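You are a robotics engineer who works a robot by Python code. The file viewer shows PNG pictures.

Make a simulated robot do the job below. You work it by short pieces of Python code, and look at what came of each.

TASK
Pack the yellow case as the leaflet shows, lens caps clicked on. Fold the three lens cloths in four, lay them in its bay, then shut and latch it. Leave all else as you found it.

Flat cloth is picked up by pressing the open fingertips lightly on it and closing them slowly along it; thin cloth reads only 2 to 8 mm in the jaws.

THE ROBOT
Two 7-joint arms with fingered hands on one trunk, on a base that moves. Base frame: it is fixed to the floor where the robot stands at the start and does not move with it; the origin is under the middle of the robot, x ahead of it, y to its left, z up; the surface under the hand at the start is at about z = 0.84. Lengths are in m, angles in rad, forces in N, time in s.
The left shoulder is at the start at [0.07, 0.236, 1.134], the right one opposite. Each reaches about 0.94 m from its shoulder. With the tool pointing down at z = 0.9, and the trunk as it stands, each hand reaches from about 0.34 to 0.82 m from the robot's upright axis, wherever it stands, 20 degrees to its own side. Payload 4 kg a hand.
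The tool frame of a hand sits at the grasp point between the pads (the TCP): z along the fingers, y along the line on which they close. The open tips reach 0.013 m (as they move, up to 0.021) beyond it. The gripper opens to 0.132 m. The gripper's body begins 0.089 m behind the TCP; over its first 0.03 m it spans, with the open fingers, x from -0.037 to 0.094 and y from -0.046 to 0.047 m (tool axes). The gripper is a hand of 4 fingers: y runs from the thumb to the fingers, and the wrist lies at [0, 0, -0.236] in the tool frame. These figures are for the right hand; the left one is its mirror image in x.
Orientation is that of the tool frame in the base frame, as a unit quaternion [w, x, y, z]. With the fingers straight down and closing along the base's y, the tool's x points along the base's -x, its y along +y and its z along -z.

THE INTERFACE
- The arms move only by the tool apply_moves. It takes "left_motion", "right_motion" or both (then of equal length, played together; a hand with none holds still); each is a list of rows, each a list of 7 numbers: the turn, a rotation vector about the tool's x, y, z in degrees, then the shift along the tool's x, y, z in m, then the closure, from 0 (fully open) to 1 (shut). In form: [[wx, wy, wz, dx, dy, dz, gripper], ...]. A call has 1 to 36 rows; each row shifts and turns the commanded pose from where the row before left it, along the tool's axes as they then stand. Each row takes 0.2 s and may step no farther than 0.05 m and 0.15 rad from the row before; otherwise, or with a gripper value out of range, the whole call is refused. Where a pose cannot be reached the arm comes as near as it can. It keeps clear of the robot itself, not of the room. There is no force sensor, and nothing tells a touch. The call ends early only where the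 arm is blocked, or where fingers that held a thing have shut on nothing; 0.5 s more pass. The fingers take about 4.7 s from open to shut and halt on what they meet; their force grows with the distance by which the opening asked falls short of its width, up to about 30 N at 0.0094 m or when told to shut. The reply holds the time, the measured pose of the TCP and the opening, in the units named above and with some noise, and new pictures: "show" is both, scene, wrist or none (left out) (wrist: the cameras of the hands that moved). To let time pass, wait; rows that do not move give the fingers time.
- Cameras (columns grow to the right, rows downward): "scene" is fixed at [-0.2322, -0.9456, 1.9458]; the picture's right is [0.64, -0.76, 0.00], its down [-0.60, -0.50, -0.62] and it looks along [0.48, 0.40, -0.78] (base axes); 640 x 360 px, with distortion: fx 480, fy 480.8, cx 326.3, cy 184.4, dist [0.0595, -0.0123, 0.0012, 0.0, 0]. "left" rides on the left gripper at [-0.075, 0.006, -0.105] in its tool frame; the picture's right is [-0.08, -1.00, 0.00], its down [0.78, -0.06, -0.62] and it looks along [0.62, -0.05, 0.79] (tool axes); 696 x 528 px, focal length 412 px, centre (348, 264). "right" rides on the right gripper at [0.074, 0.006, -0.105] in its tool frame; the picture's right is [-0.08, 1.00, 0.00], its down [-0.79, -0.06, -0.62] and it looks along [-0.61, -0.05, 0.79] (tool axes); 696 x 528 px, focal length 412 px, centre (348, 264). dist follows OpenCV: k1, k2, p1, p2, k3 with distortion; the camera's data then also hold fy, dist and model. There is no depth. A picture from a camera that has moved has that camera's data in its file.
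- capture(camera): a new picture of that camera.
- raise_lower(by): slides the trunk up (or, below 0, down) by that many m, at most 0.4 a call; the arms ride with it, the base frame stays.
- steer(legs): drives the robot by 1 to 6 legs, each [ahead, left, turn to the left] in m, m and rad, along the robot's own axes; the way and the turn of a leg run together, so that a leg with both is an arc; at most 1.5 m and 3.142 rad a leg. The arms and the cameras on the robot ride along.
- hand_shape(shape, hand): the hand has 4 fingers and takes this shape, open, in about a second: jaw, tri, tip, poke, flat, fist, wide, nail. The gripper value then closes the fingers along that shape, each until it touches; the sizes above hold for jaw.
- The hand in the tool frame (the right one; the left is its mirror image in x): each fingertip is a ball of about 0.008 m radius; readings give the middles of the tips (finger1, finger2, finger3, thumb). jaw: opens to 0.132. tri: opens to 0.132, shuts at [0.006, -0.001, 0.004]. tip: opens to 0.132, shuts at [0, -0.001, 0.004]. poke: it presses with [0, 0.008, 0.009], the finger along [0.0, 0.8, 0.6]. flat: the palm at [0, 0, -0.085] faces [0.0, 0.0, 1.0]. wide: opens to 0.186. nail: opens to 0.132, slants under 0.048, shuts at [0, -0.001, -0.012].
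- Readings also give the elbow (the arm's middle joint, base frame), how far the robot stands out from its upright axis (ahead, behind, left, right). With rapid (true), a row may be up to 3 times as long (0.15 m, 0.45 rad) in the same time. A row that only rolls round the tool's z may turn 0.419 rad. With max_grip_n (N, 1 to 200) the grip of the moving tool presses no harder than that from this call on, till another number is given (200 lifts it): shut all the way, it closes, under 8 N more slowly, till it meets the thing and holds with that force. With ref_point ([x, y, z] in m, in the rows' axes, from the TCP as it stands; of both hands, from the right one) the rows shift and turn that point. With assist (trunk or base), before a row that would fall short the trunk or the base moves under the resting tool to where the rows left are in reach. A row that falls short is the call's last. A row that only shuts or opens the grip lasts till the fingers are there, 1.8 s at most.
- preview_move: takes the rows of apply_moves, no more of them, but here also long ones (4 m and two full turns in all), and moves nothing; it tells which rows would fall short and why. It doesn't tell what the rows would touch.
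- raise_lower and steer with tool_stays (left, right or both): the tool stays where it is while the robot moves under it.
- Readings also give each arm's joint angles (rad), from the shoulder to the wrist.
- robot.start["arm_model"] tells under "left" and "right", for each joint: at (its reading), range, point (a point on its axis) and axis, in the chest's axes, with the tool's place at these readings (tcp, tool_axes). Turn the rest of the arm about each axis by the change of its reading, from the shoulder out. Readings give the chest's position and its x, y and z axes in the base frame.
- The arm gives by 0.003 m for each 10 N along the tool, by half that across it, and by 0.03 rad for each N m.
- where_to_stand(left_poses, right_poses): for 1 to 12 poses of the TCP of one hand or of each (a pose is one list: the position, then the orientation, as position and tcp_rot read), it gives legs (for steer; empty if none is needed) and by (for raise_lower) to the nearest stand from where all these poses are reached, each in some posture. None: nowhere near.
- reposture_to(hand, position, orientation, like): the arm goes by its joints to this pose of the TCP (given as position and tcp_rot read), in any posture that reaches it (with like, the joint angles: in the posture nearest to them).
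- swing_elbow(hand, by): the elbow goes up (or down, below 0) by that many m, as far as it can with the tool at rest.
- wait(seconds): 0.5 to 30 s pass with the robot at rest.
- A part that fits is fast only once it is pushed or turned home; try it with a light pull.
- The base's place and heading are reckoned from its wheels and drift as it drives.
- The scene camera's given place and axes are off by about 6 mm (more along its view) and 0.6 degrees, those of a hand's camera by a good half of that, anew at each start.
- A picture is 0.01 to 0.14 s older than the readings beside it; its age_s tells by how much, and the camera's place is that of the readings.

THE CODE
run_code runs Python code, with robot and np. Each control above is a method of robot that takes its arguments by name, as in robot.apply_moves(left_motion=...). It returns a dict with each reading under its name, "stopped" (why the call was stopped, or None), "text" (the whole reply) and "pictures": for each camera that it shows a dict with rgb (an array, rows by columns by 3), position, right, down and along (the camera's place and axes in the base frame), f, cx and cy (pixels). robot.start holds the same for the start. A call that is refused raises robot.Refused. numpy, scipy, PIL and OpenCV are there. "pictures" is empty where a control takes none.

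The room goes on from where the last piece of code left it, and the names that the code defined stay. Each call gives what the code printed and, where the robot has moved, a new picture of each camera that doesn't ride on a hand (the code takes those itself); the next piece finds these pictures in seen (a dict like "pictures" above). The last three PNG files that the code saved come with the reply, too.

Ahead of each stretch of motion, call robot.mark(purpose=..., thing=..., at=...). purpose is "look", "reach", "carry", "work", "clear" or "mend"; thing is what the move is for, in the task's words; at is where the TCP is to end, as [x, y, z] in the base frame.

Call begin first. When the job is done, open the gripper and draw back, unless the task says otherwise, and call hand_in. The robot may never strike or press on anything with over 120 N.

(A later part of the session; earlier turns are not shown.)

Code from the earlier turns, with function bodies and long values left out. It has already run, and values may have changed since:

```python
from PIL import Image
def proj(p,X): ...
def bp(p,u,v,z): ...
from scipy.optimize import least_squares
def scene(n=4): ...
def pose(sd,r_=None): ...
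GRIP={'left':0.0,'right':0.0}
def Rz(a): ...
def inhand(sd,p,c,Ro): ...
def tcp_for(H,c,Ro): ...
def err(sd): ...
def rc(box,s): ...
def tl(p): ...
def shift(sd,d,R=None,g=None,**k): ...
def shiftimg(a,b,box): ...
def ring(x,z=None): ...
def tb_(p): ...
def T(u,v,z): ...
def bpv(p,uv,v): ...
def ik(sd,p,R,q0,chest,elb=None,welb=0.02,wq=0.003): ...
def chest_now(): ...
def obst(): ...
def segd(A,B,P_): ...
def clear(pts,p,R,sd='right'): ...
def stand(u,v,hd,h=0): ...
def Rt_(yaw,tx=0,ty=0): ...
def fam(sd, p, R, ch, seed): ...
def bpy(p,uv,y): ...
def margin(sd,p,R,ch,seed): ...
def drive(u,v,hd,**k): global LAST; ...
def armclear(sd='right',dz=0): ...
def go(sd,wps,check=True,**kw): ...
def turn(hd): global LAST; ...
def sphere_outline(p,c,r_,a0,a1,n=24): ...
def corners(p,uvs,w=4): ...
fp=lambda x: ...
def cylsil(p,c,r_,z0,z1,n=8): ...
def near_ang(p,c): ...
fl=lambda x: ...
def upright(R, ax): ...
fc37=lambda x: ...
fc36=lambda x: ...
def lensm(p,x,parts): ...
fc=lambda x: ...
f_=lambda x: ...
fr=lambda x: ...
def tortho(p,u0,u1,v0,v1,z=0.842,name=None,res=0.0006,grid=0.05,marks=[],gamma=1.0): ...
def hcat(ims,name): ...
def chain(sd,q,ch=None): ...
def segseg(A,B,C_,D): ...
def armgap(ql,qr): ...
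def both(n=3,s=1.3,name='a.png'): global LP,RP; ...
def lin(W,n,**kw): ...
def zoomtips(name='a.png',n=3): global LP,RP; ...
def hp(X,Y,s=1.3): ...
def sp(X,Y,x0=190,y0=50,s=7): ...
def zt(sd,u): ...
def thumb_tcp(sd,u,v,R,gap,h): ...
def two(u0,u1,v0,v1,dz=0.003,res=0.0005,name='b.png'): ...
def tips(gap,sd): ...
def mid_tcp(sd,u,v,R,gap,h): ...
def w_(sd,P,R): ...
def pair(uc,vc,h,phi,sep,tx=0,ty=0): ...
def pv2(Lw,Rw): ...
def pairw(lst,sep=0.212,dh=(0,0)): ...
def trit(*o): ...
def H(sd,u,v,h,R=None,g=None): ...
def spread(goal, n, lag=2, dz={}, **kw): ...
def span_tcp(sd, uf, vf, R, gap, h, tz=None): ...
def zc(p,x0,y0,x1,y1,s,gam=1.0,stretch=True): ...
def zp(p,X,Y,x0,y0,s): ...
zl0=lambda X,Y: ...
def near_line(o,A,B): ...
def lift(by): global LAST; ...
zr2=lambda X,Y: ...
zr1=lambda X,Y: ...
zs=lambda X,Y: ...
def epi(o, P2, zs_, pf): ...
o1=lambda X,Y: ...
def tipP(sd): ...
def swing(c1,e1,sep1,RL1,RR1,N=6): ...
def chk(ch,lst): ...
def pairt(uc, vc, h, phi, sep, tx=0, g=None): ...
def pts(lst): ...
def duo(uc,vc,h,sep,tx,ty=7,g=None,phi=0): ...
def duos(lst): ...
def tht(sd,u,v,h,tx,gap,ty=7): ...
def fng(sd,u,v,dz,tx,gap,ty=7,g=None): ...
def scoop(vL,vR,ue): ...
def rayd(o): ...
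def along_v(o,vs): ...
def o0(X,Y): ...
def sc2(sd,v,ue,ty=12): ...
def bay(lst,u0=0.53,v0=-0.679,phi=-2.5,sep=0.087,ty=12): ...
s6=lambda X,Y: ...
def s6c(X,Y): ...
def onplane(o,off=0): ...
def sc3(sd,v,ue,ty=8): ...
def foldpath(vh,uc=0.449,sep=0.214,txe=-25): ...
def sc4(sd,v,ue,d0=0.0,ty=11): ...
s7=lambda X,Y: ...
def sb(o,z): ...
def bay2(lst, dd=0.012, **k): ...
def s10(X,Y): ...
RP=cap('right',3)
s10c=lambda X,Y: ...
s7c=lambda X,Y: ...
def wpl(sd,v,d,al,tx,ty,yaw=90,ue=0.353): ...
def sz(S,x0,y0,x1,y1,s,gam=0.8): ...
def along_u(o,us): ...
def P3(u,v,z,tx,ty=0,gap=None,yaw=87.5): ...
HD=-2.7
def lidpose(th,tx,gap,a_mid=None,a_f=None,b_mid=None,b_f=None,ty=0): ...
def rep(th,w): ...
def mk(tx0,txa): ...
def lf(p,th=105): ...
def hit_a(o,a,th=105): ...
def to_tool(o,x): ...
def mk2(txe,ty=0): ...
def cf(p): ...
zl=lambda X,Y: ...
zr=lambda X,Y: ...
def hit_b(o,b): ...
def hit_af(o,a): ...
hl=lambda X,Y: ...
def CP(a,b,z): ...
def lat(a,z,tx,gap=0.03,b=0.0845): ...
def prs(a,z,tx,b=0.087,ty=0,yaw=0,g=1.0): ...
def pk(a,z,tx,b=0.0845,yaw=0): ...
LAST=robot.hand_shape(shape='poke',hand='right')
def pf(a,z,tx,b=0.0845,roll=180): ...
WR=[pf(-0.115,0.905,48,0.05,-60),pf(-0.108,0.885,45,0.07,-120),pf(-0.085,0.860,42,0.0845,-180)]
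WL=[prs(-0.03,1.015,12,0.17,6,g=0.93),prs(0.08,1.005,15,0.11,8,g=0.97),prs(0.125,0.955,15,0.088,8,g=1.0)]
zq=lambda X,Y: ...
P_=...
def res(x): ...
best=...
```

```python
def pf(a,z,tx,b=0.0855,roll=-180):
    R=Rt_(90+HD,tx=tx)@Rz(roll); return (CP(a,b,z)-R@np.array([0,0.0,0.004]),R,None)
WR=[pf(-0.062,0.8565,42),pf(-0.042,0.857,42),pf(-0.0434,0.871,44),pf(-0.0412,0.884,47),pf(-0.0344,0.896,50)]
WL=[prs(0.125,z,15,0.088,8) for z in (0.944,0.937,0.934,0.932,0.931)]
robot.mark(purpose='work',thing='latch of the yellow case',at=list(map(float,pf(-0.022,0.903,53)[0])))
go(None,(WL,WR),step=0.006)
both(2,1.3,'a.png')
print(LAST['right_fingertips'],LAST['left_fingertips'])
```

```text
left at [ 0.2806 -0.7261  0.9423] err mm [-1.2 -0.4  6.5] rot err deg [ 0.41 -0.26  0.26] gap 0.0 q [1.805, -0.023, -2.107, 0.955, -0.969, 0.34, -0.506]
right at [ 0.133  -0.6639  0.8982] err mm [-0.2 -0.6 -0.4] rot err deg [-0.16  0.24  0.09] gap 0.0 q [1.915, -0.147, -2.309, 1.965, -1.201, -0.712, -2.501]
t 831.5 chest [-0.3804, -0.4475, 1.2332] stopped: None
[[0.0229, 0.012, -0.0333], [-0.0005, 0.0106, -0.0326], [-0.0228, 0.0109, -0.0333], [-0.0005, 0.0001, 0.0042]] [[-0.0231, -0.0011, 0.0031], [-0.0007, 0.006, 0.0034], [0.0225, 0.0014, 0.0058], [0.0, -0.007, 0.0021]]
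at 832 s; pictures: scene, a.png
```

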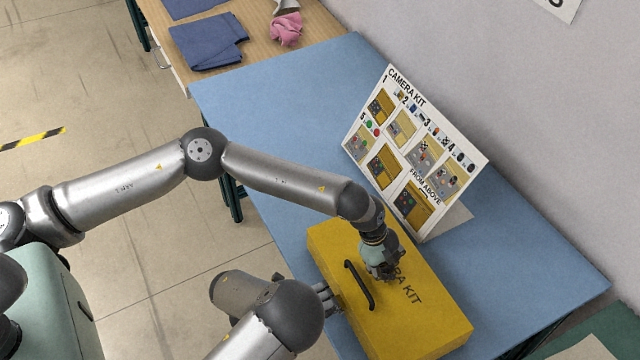

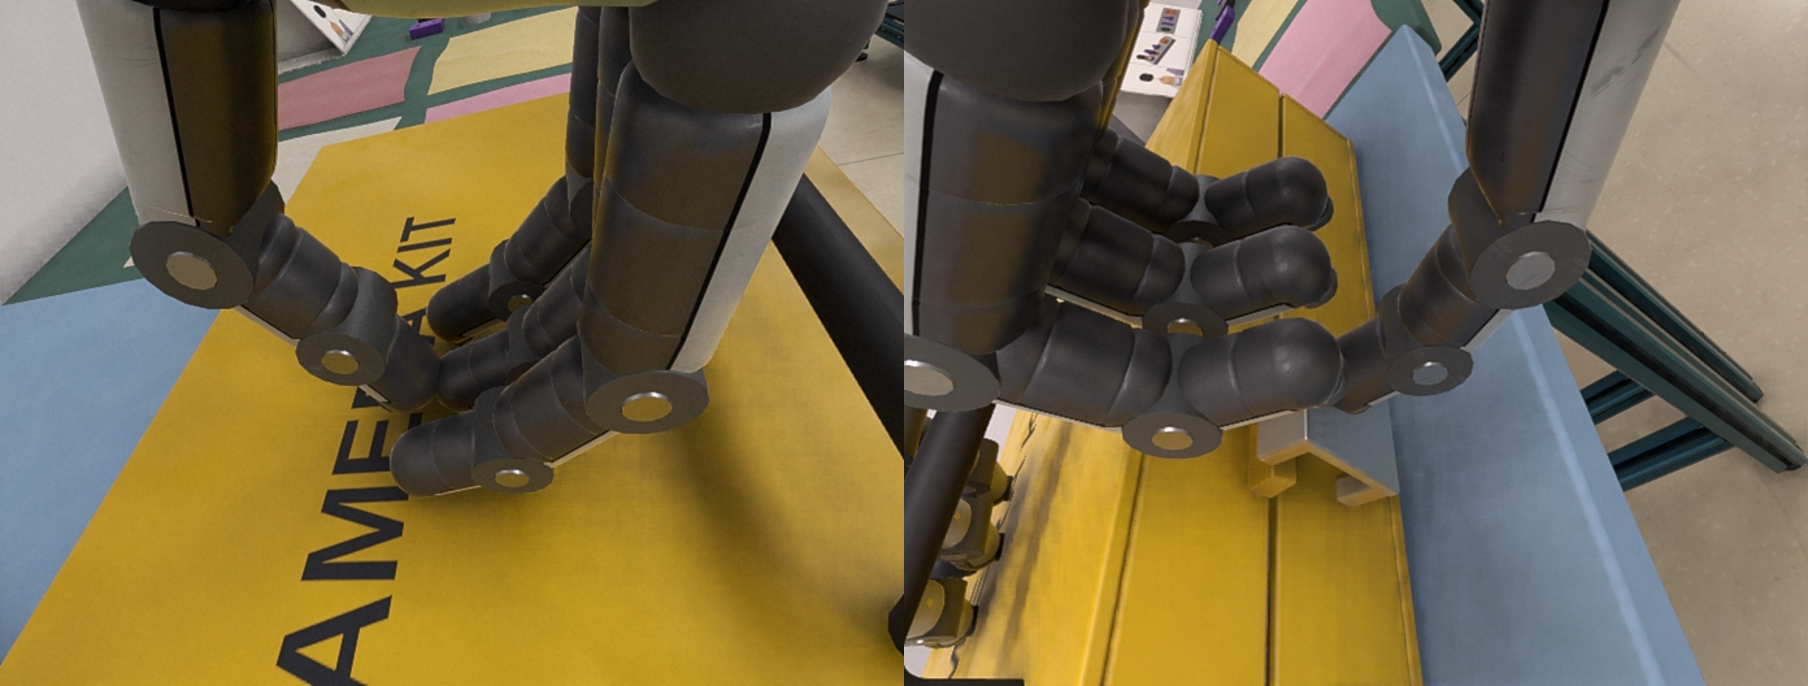

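```python
RP3=dict(RP)
robot.mark(purpose='work',thing='latch of the yellow case',at=list(map(float,pf(-0.021,0.902,53)[0])))
go(None,([prs(0.125,0.930,15,0.088,8),prs(0.125,0.929,15,0.088,8)],[pf(-0.028,0.9005,52),pf(-0.021,0.902,53)]),step=0.003)
both(2,1.3,'a.png')
print(LAST['right_fingertips'],LAST['left_fingertips'])
p,R=pose('right'); print('tip',cf(tb_(p+R@np.array(LAST['right_fingertips'][3]))), 'err',tb_(err('right')))
zc(RP,230,290,420,420,7,0.6).save('b.png')
```

```text
left at [ 0.2801 -0.726   0.9419] err mm [-1.7 -0.3  8.1] rot err deg [ 0.51 -0.19  0.36] gap 0.0 q [1.799, -0.026, -2.11, 0.944, -0.965, 0.342, -0.51]
right at [ 0.1388 -0.6664  0.9037] err mm [-6.5  2.3 -0.7] rot err deg [0.61 0.15 0.11] gap 0.0 q [1.913, -0.159, -2.321, 1.95, -1.215, -0.738, -2.485]
t 833.2 chest [-0.3833, -0.4464, 1.2332] stopped: None
[[0.0229, 0.012, -0.0333], [-0.0005, 0.0106, -0.0326], [-0.0228, 0.0109, -0.0333], [0.0001, -0.0024, 0.0034]] [[-0.023, -0.0015, 0.0018], [-0.0004, 0.0059, 0.0023], [0.0225, 0.0014, 0.0058], [-0.0002, -0.0085, 0.0019]]
tip [-0.0299  0.0851  0.8997] err [-0.0069 -0.0002 -0.0007]
at 833 s; pictures: scene, a.png, b.png
```

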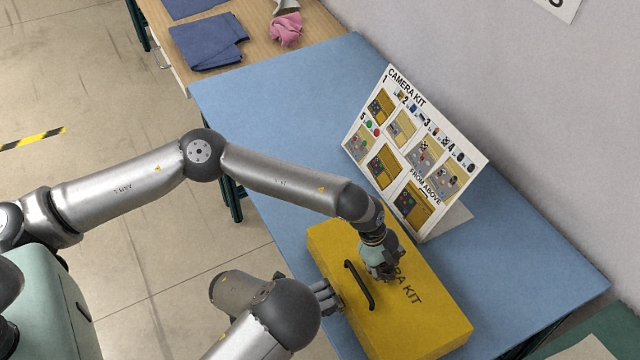

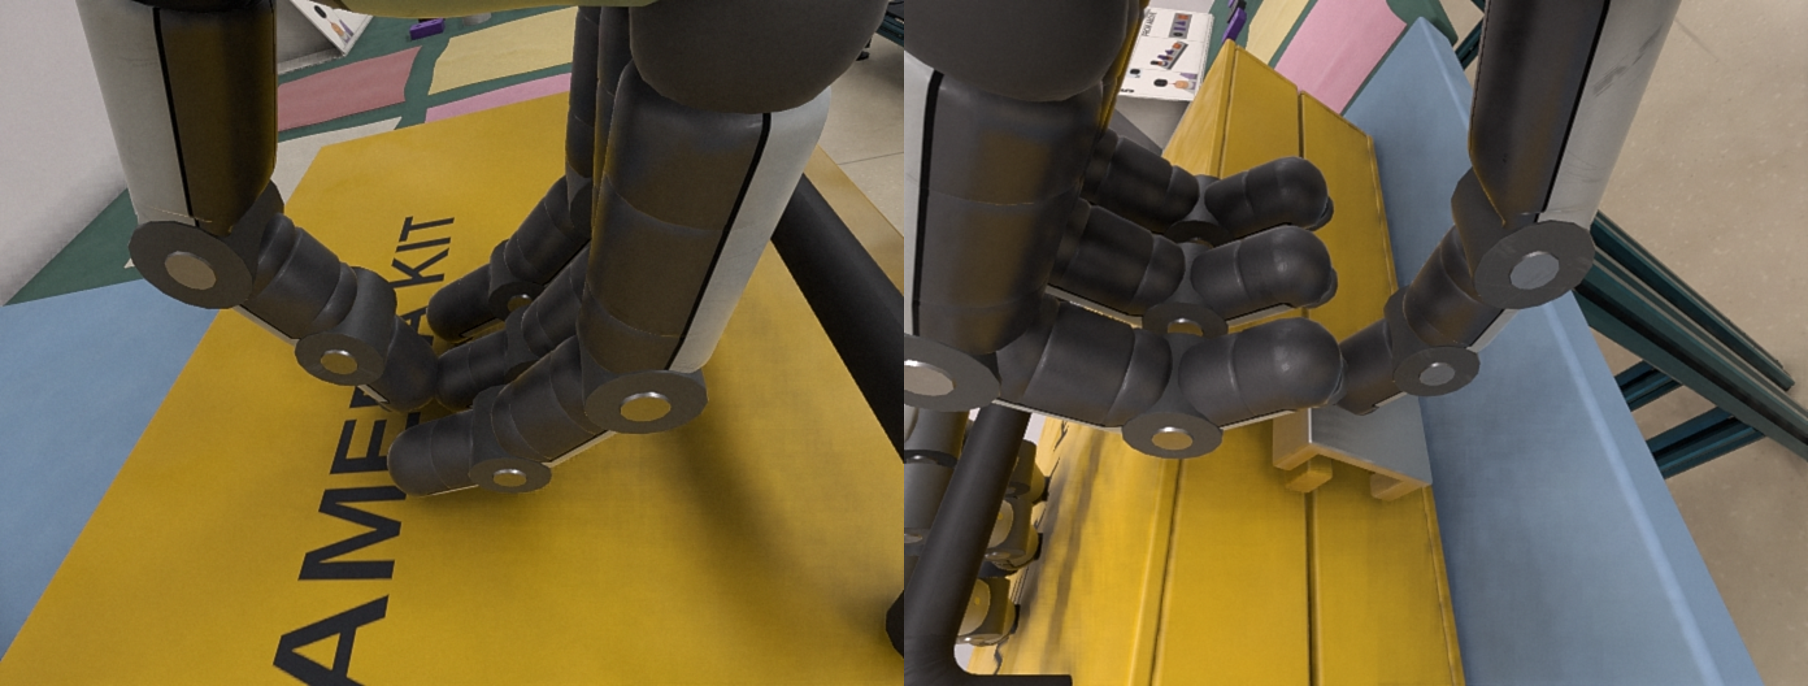

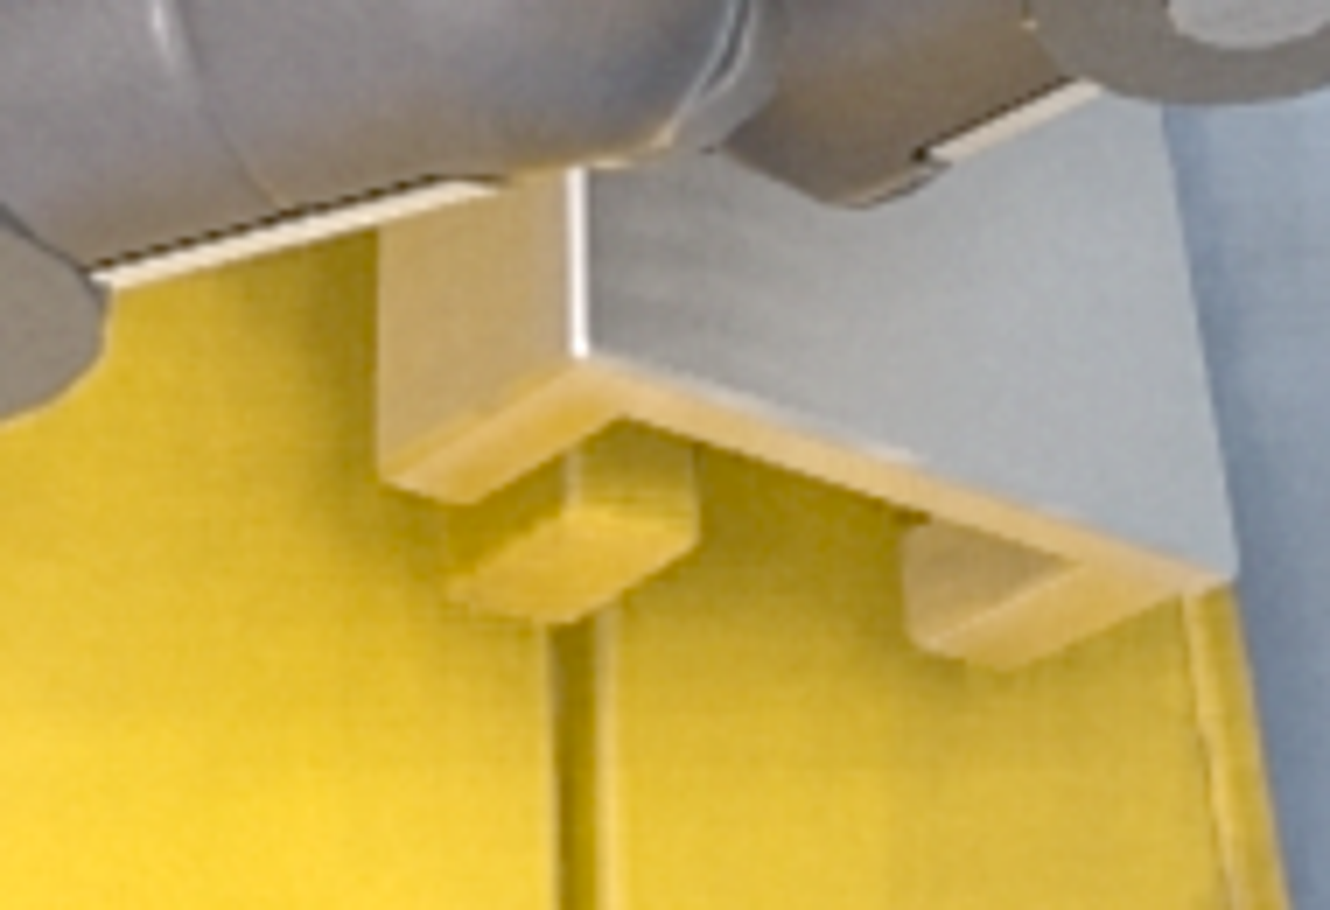

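```python
def latch_report(P,top,bot,hk,catch,x0,y0,s,b=0.101):
    z_=lambda X,Y:zp(P,X,Y,x0,y0,s)
    t_=hit_b(z_(*top),b); b_=hit_b(z_(*bot),b); h_=hit_b(z_(*hk),b)
    print('top',t_,'bottom',b_,'hook end',h_,'angle off upright',np.degrees(np.arctan2(b_[0]-t_[0],t_[2]-b_[2])))
    print('catch',[hit_b(z_(*c),b+0.002) for c in catch])
latch_report(RP,(582,357),(1235,578),(383,483),[(572,510),(697,542),(565,622)],230,290,7)
print('wall foot',[cf(tb_(bp(*hp(X,Y),0.845))) for X,Y in [(1437,520),(1464,680),(1372,136)]])
print('seam',[hit_af(hp(X,Y),0.002) for X,Y in [(1311,560),(1313,680),(1301,92)]])
```

```text
top [-0.02    0.101   0.9093] bottom [-0.0163  0.101   0.8671] hook end [-0.0057  0.101   0.9104] angle off upright 5.010749970247634
catch [array([-0.0109,  0.103 ,  0.9038]), array([-0.0107,  0.103 ,  0.8968]), array([-0.0003,  0.103 ,  0.8971])]
wall foot [array([0.0042, 0.1005, 0.845 ]), array([0.0046, 0.1438, 0.845 ]), array([ 0.0025, -0.1192,  0.845 ])]
seam [array([0.002 , 0.119 , 0.8952]), array([0.002 , 0.1441, 0.8955]), array([ 0.002 , -0.1132,  0.8933])]
at 833 s; pictures: none, as the robot has not moved
```

```python
RP4=dict(RP)
robot.mark(purpose='work',thing='latch of the yellow case',at=list(map(float,pf(-0.016,0.904,54)[0])))
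go(None,([prs(0.125,0.926,15,0.088,8)],[pf(-0.016,0.9045,54)]),step=0.002)
both(2,1.3,'a.png')
print(LAST['right_fingertips'],LAST['left_fingertips'])
p,R=pose('right'); print('tip',cf(tb_(p+R@np.array(LAST['right_fingertips'][3]))), 'err',tb_(err('right')))
zc(RP,230,290,420,420,7,0.6).save('b.png')
```

```text
left at [ 0.2799 -0.7259  0.9412] err mm [-1.9 -0.2 10.4] rot err deg [ 0.4  -0.01  0.16] gap 0.0 q [1.794, -0.028, -2.112, 0.934, -0.965, 0.349, -0.513]
right at [ 0.1409 -0.6672  0.9048] err mm [-9.   3.5 -2.1] rot err deg [ 1.01 -0.03 -0.02] gap 0.0 q [1.909, -0.164, -2.327, 1.939, -1.216, -0.742, -2.485]
t 834.5 chest [-0.3844, -0.4463, 1.2334] stopped: None
[[0.0229, 0.012, -0.0333], [-0.0005, 0.0106, -0.0326], [-0.0228, 0.0109, -0.0333], [-0.0005, -0.0006, 0.0039]] [[-0.0234, -0.002, 0.0024], [-0.0003, 0.0051, 0.0027], [0.0225, 0.0014, 0.0058], [-0.0001, -0.0099, 0.0026]]
tip [-0.0261  0.0846  0.902 ] err [-0.0096  0.     -0.0021]
at 834 s; pictures: scene, a.png, b.png
```

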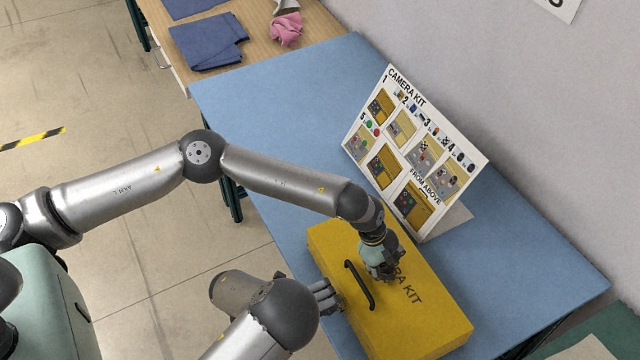

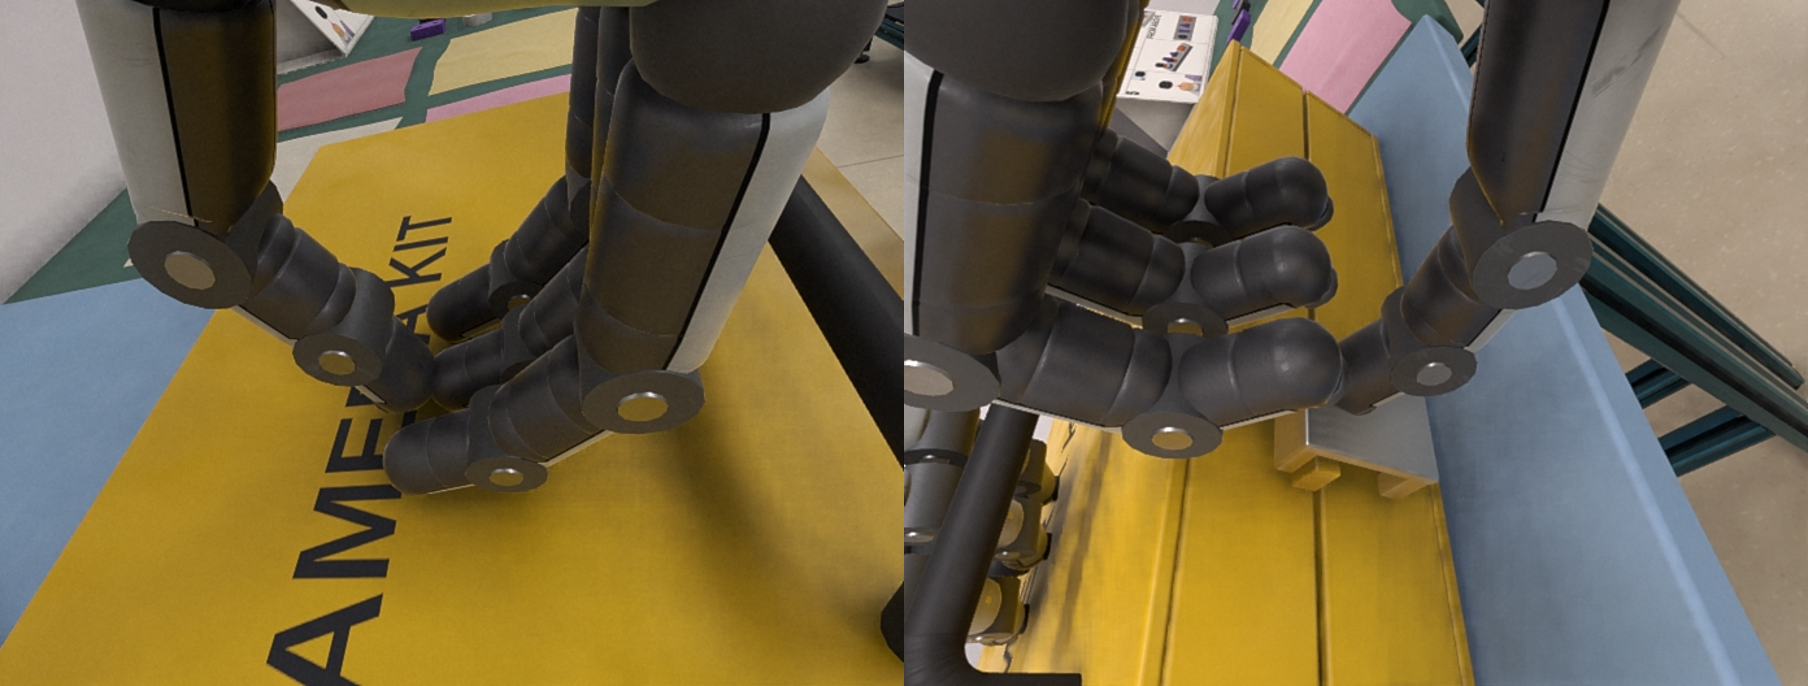

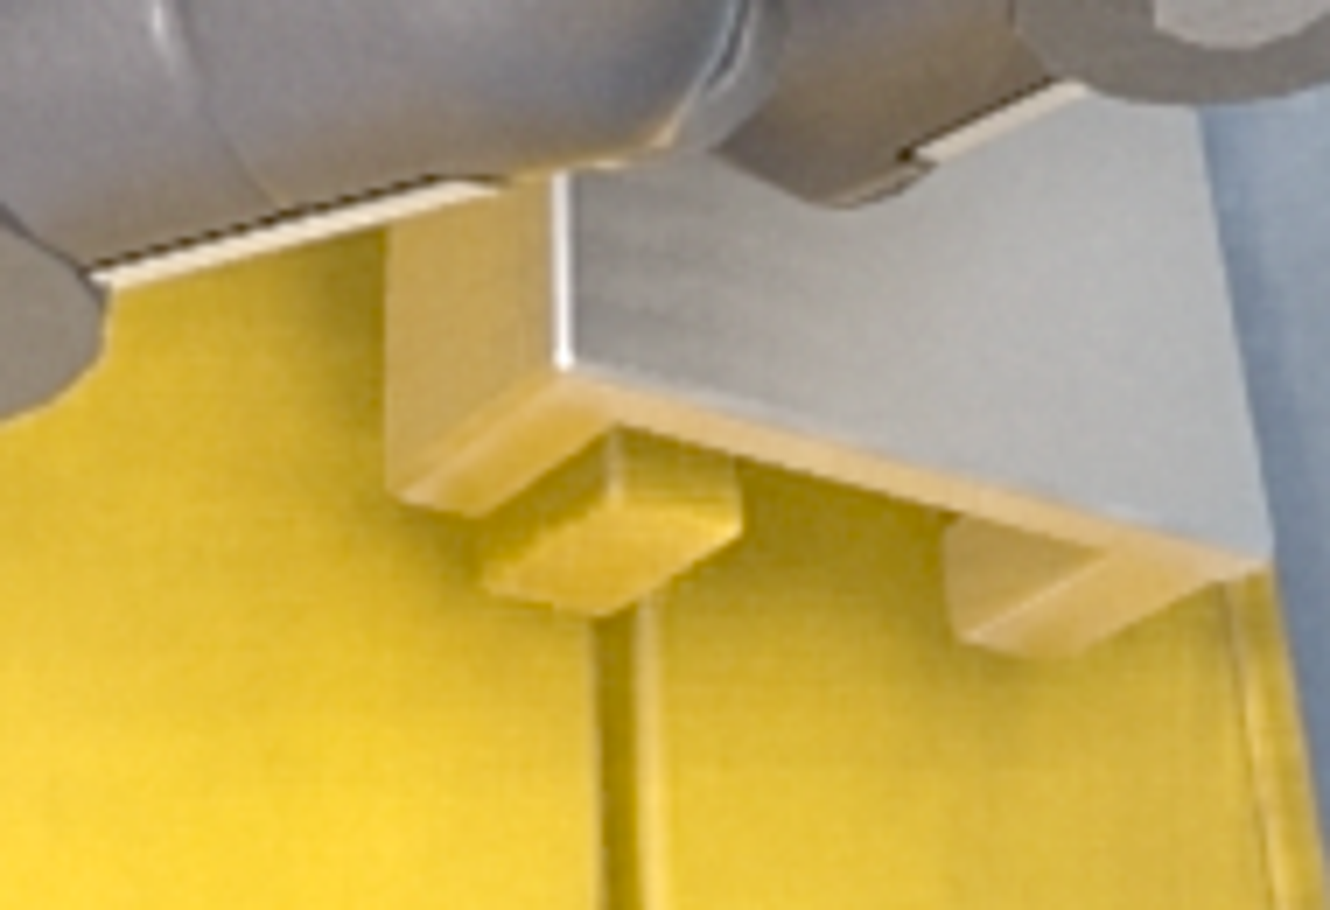

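```python
latch_report(RP,(565,367),(1273,565),(393,495),[(615,495),(742,523),(603,613)],230,290,7)
print('wall foot',[cf(tb_(bp(*hp(X,Y),0.845))) for X,Y in [(1444,520),(1474,680),(1377,139)]])
print('seam',[hit_af(hp(X,Y),0.002) for X,Y in [(1318,560),(1322,680),(1306,92)]])
print(LAST['text'][:300])
```

```text
top [-0.0169  0.101   0.9105] bottom [-0.0161  0.101   0.8677] hook end [-0.0028  0.101   0.9106] angle off upright 1.0708244547869628
catch [array([-0.011 ,  0.103 ,  0.9041]), array([-0.0113,  0.103 ,  0.8973]), array([0.0001, 0.103 , 0.8974])]
wall foot [array([0.0052, 0.1007, 0.845 ]), array([0.0048, 0.144 , 0.845 ]), array([ 0.0036, -0.1163,  0.845 ])]
seam [array([0.002 , 0.1195, 0.8959]), array([0.002 , 0.1444, 0.8959]), array([ 0.002 , -0.112 ,  0.8936])]
t: 834.5
left_position: [0.2799, -0.7259, 0.9412]
left_tcp_rot: [0.015, -0.538, 0.829, -0.15]
left_finger_gap: 0.0
left_shape: jaw
left_fingertips: [[-0.0234, -0.002, 0.0024], [-0.0003, 0.0051, 0.0027], [0.0225, 0.0014, 0.0058], [-0.0001, -0.0099, 0.0026]]
left_joint angles: [1.794, -0.028, -2.112,
at 834 s; pictures: none, as the robot has not moved
```

```python
RP5=dict(RP)
robot.mark(purpose='work',thing='latch of the yellow case',at=list(map(float,pf(-0.013,0.9045,54)[0])))
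go('right',[pf(-0.013,0.9045,54)],step=0.002)
both(3,1.3,'a.png')
print(LAST['right_fingertips'],LAST['left_fingertips'])
p,R=pose('right'); print('tip',cf(tb_(p+R@np.array(LAST['right_fingertips'][3]))), 'err',tb_(err('right')))
zc(RP,230,290,420,420,7,0.6).save('b.png')
```

```text
right at [ 0.1416 -0.6678  0.9043] err mm [-11.    4.1  -2.6] rot err deg [ 1.2  -0.09  0.02] gap 0.0 q [1.909, -0.161, -2.327, 1.937, -1.21, -0.74, -2.496]
t 835.6 chest [-0.3845, -0.4463, 1.2334] stopped: None
[[0.0229, 0.012, -0.0333], [-0.0005, 0.0106, -0.0326], [-0.0228, 0.0109, -0.0333], [-0.0005, -0.0006, 0.0039]] [[-0.0235, -0.0026, 0.0008], [0.0005, 0.0041, 0.0029], [0.0225, 0.0014, 0.0058], [0.0001, -0.0103, 0.0029]]
tip [-0.0252  0.0843  0.9015] err [-0.0117 -0.0001 -0.0026]
at 836 s; pictures: scene, a.png, b.png
```

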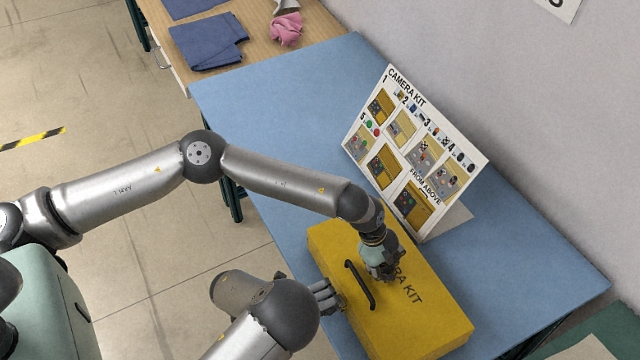

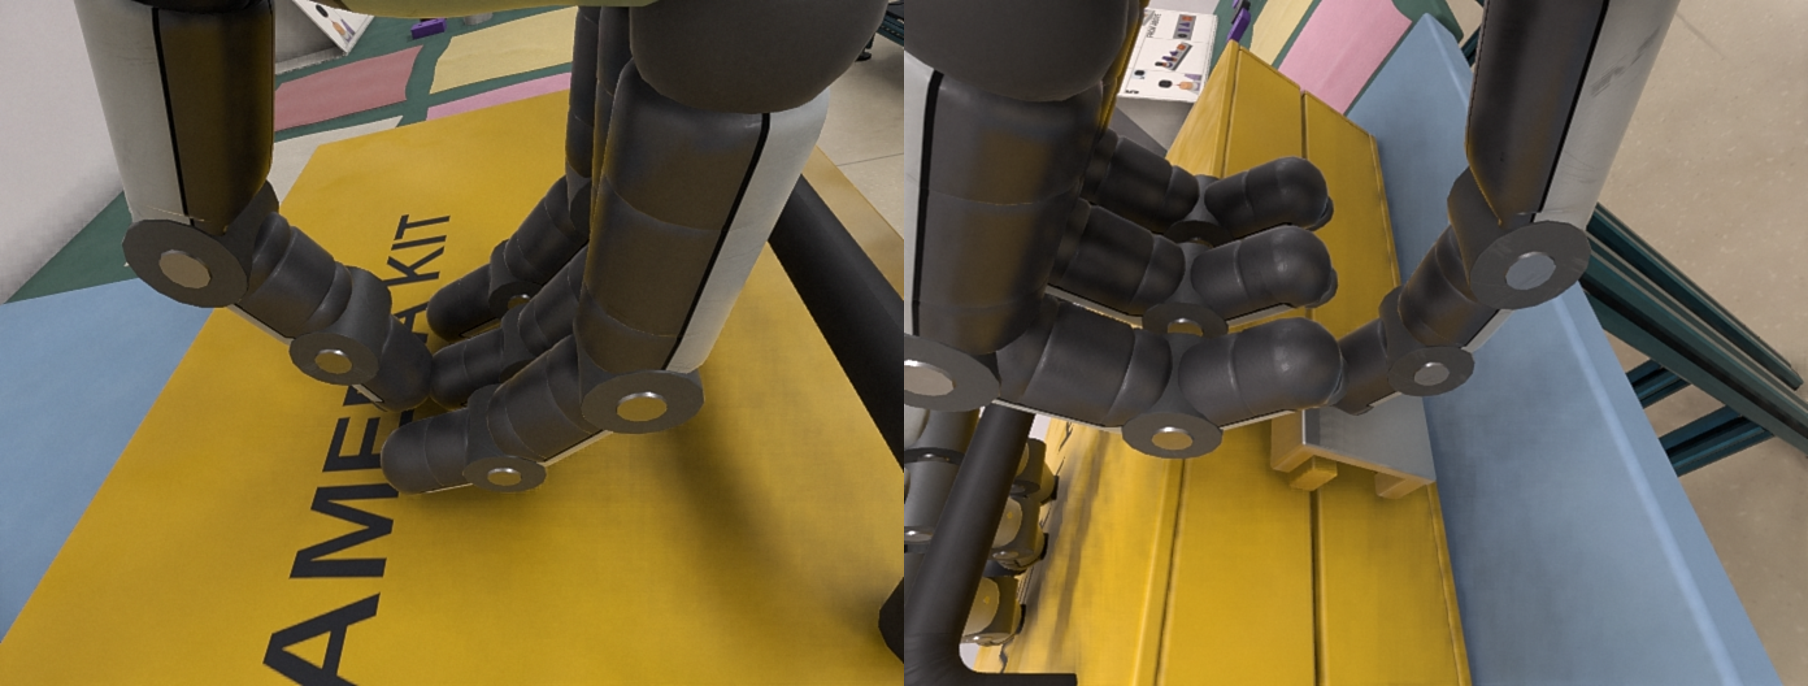

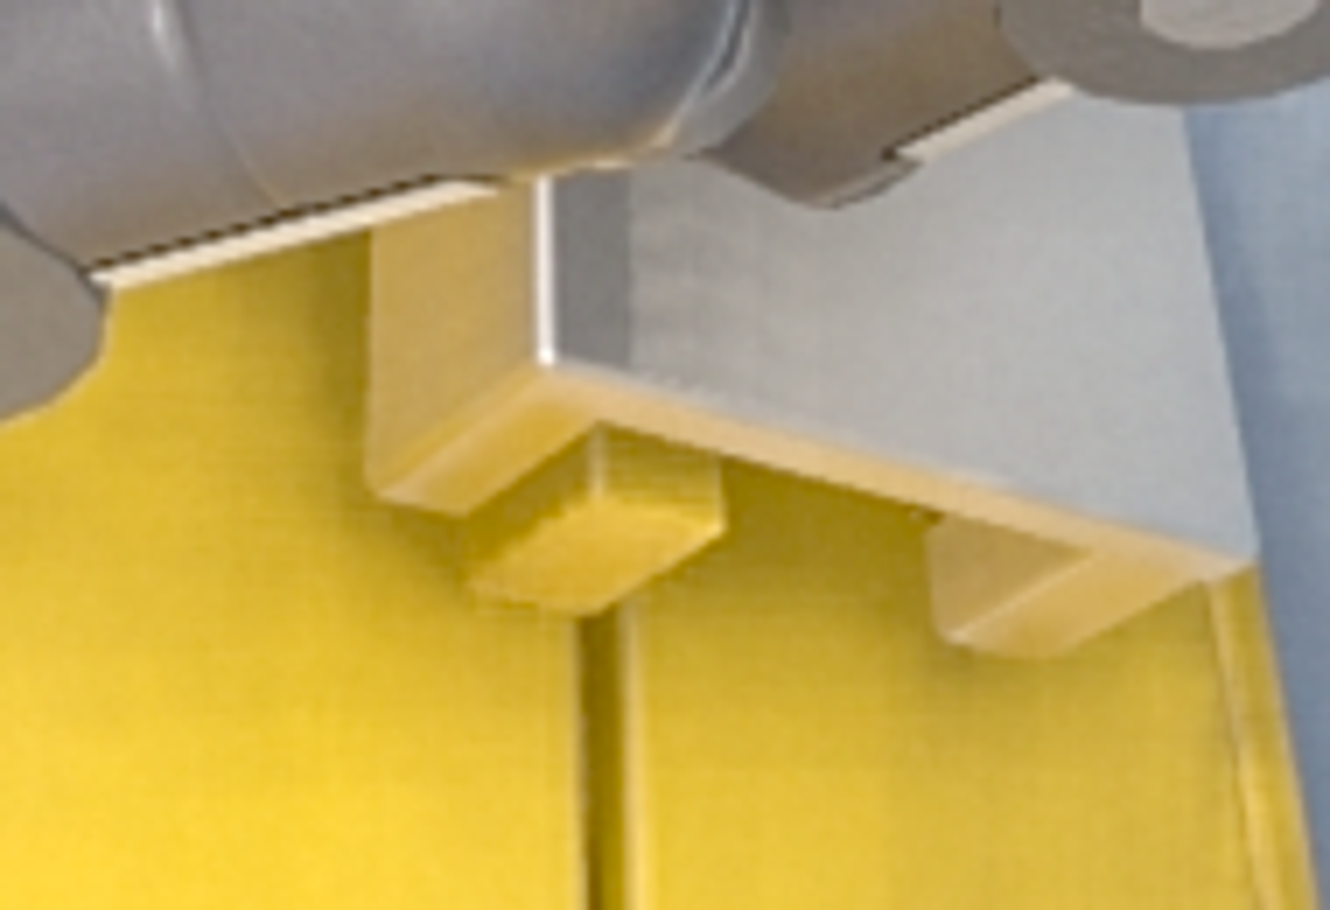

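```python
RP6=dict(RP)
robot.mark(purpose='clear',thing='latch of the yellow case',at=list(map(float,pf(-0.055,0.905,52)[0])))
go(None,([prs(0.125,0.932,15,0.088,8),prs(0.124,0.945,15,0.088,8),prs(0.12,0.975,15,0.09,8)],[pf(-0.028,0.9025,54),pf(-0.042,0.903,53),pf(-0.055,0.905,52)]),step=0.008)
both(3,1.3,'a.png')
zc(RP,130,290,320,420,7,0.6).save('b.png')
```

```text
left at [ 0.2779 -0.7224  0.9799] err mm [-0.2 -0.5  0.1] rot err deg [-0.09  0.09  0.18] gap 0.0 q [1.878, -0.002, -2.1, 1.004, -0.997, 0.386, -0.485]
right at [ 0.1146 -0.6556  0.9061] err mm [ 0.3 -0.6 -1.4] rot err deg [-0.08  0.12  0.23] gap 0.0 q [1.913, -0.204, -2.297, 2.025, -1.328, -0.733, -2.33]
t 838.6 chest [-0.3786, -0.4482, 1.2351] stopped: None
at 839 s; pictures: scene, a.png, b.png
```

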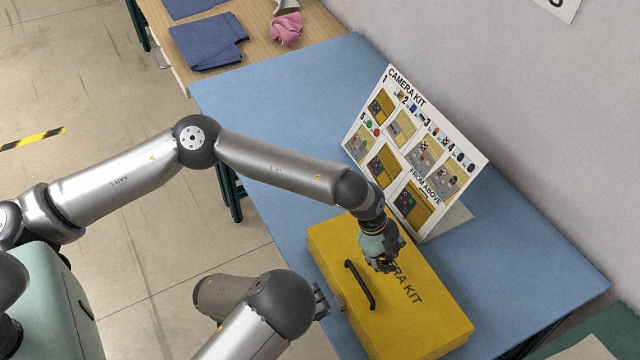

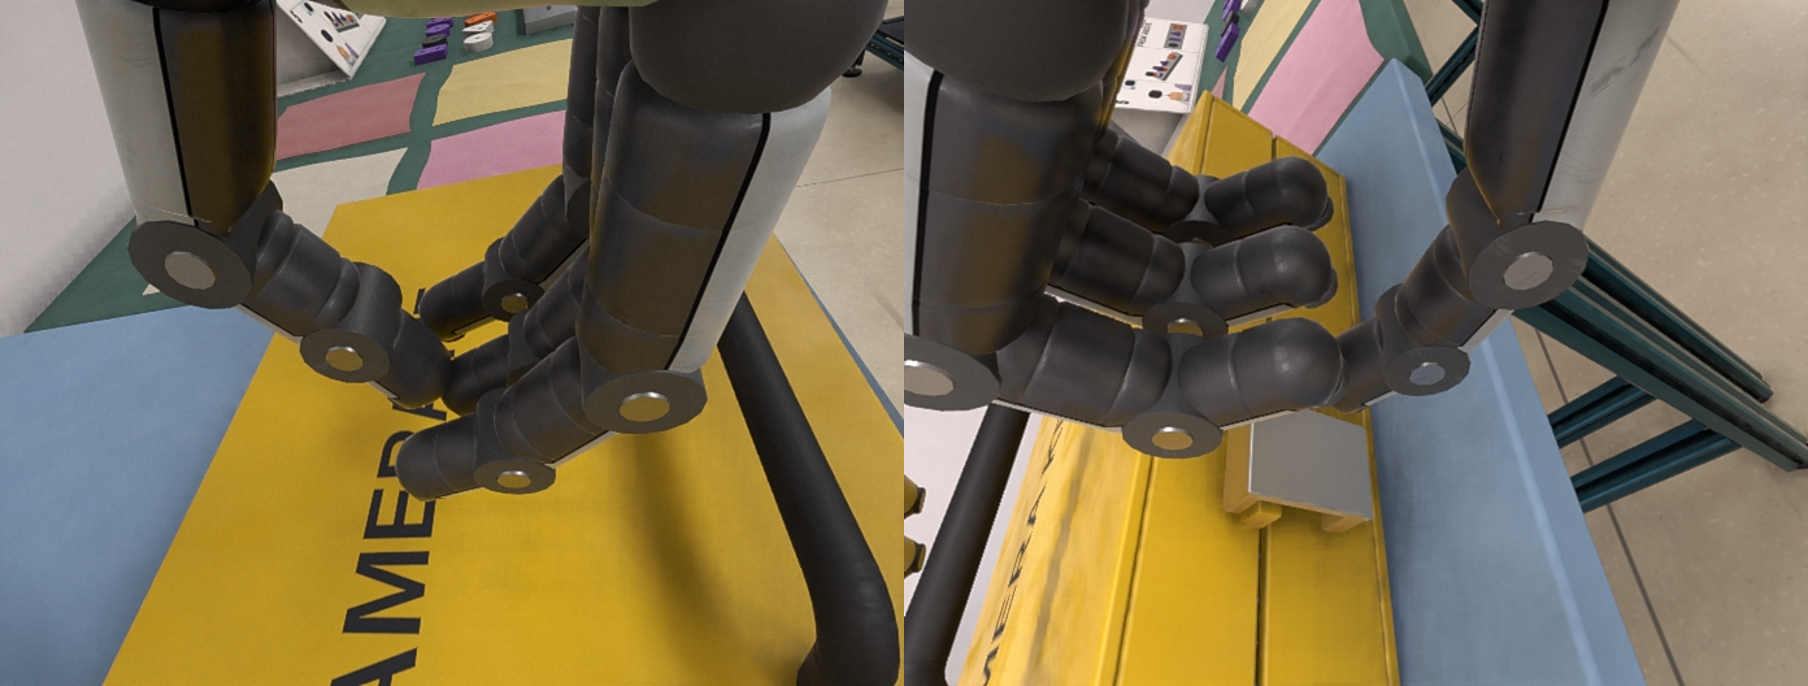

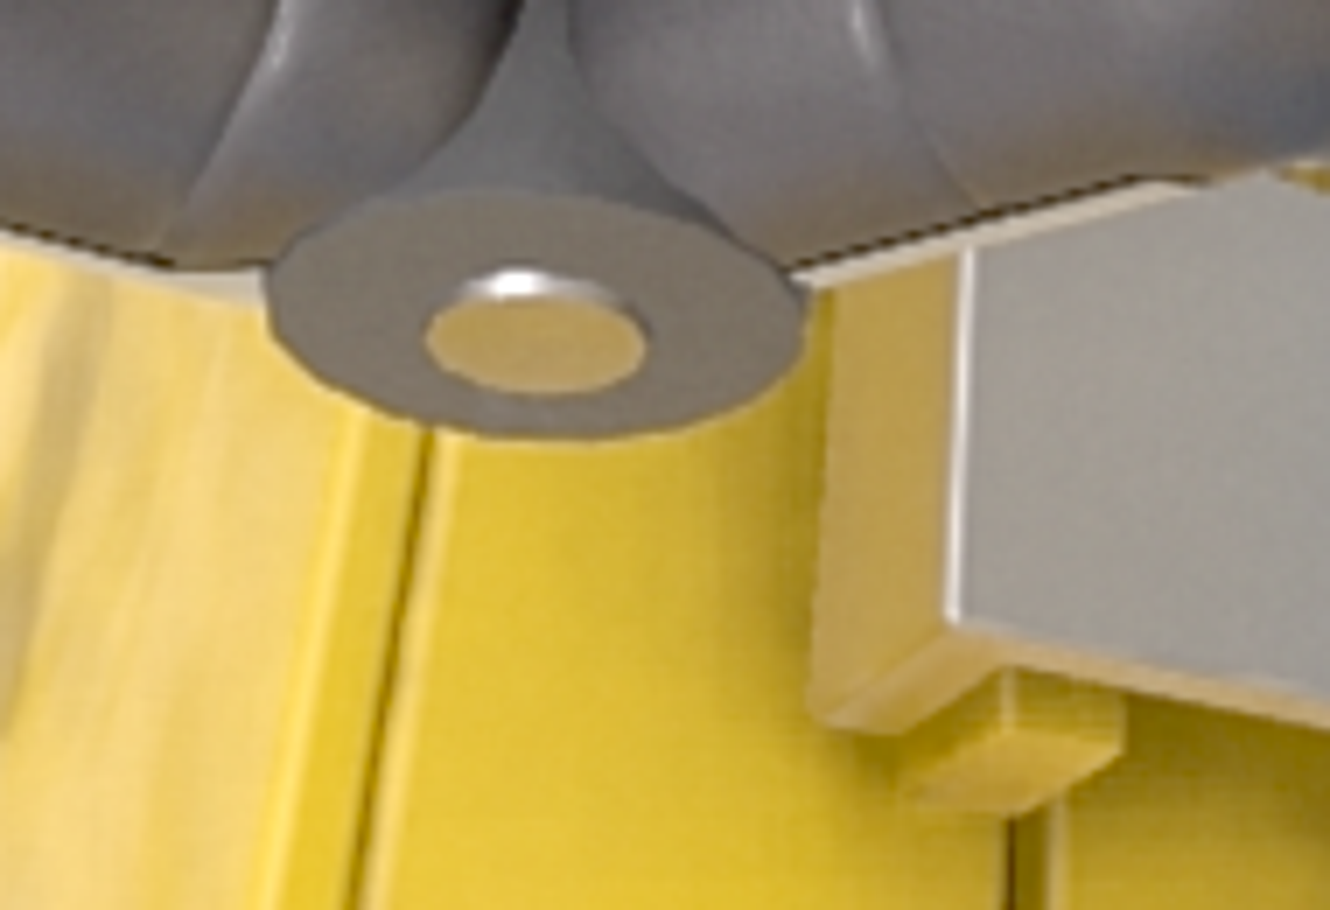

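```python
zc(RP,230,300,400,430,8,0.6).save('b.png')
z_=lambda X,Y:zp(RP,X,Y,130,290,7)
t_=hit_b(z_(955,622),0.101); b_=hit_b(hp(1372,519),0.101); print(t_,b_,np.degrees(np.arctan2(b_[0]-t_[0],t_[2]-b_[2])))
for nm,o1,o2 in [('top',z_(955,622),zp(RP6,547,365,230,290,7)),('bottom',hp(1372,519),zp(RP6,1256,565,230,290,7)),('catch',z_(1010,735),zp(RP6,598,495,230,290,7)),('catch2',z_(1124,748),zp(RP6,725,523,230,290,7))]:
    print(nm,hit_b(o1,0.101),hit_b(o2,0.101))
```

```text
[-0.0164  0.101   0.9103] [-0.0154  0.101   0.8681] 1.3574658445306096
top [-0.0164  0.101   0.9103] [-0.0161  0.101   0.9108]
bottom [-0.0154  0.101   0.8681] [-0.0153  0.101   0.8682]
catch [-0.0047  0.101   0.9005] [-0.0066  0.101   0.9019]
catch2 [-0.0057  0.101   0.8941] [-0.0069  0.101   0.8949]
at 839 s; pictures: b.png
```

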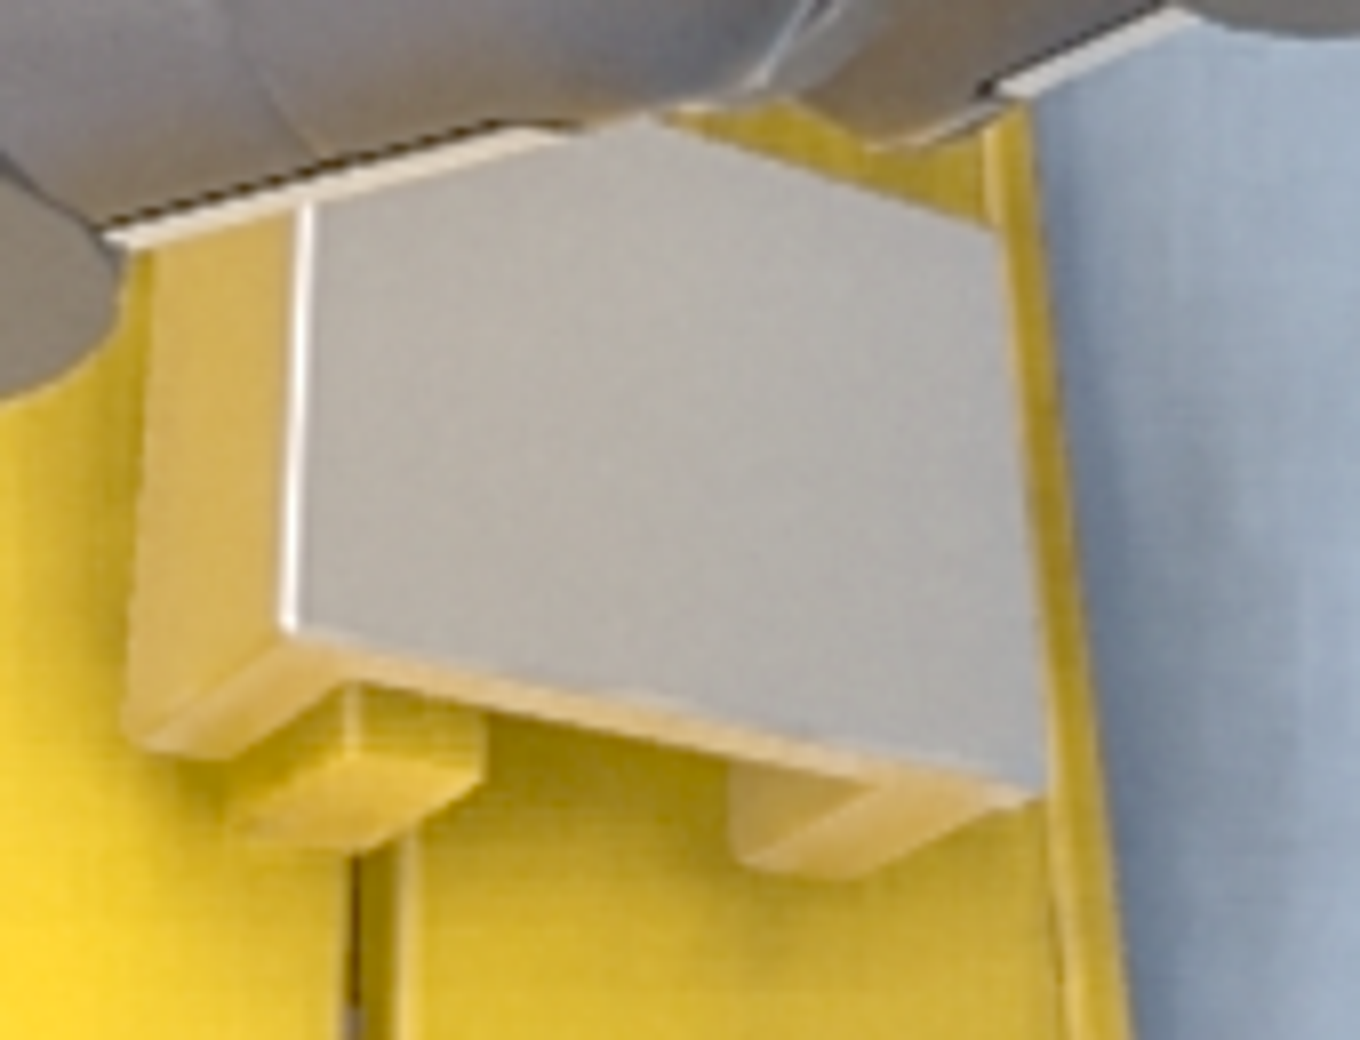

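```python
WL=[prs(0.08,1.02,15,0.13,8,g=0.65),prs(-0.03,1.05,15,0.22,6,g=0.25),prs(-0.11,1.06,15,0.28,4,g=0.0)]
WR=[pf(-0.08,0.925,47,0.065),pf(-0.11,0.96,38,0.02),pf(-0.13,1.0,30,-0.03)]
robot.mark(purpose='clear',thing='yellow case',at=list(map(float,WR[-1][0])))
go(None,(WL,WR),step=0.02)
LAST=robot.hand_shape(shape='jaw',hand='right'); GRIP['right']=0
print(LAST['left_finger_gap'],LAST['right_finger_gap'])
both(2,1.3,'a.png')
S=scene(3)
st=robot.start['pictures']['scene']['rgb']
im=Image.fromarray(np.vstack([st,S['rgb'].astype(np.uint8)])).resize((1280,1440),Image.BICUBIC); im.save('b.png')
```

```text
left at [ 0.1444 -0.4544  1.0651] err mm [-0.2  0.9  0.3] rot err deg [-0.01  0.14  0.05] gap 0.1143 q [2.286, 0.791, -1.995, 2.185, -1.234, 0.222, -0.234]
right at [-0.0005 -0.7311  1.0026] err mm [-0.5 -0.5 -0.9] rot err deg [ 0.22  0.13 -0.06] gap 0.0 q [2.265, 0.417, -2.108, 2.449, -1.157, -0.237, -2.737]
t 843.9 chest [-0.3797, -0.4476, 1.2342] stopped: None
0.1319 0.1305
at 845 s; pictures: scene, a.png, b.png
```

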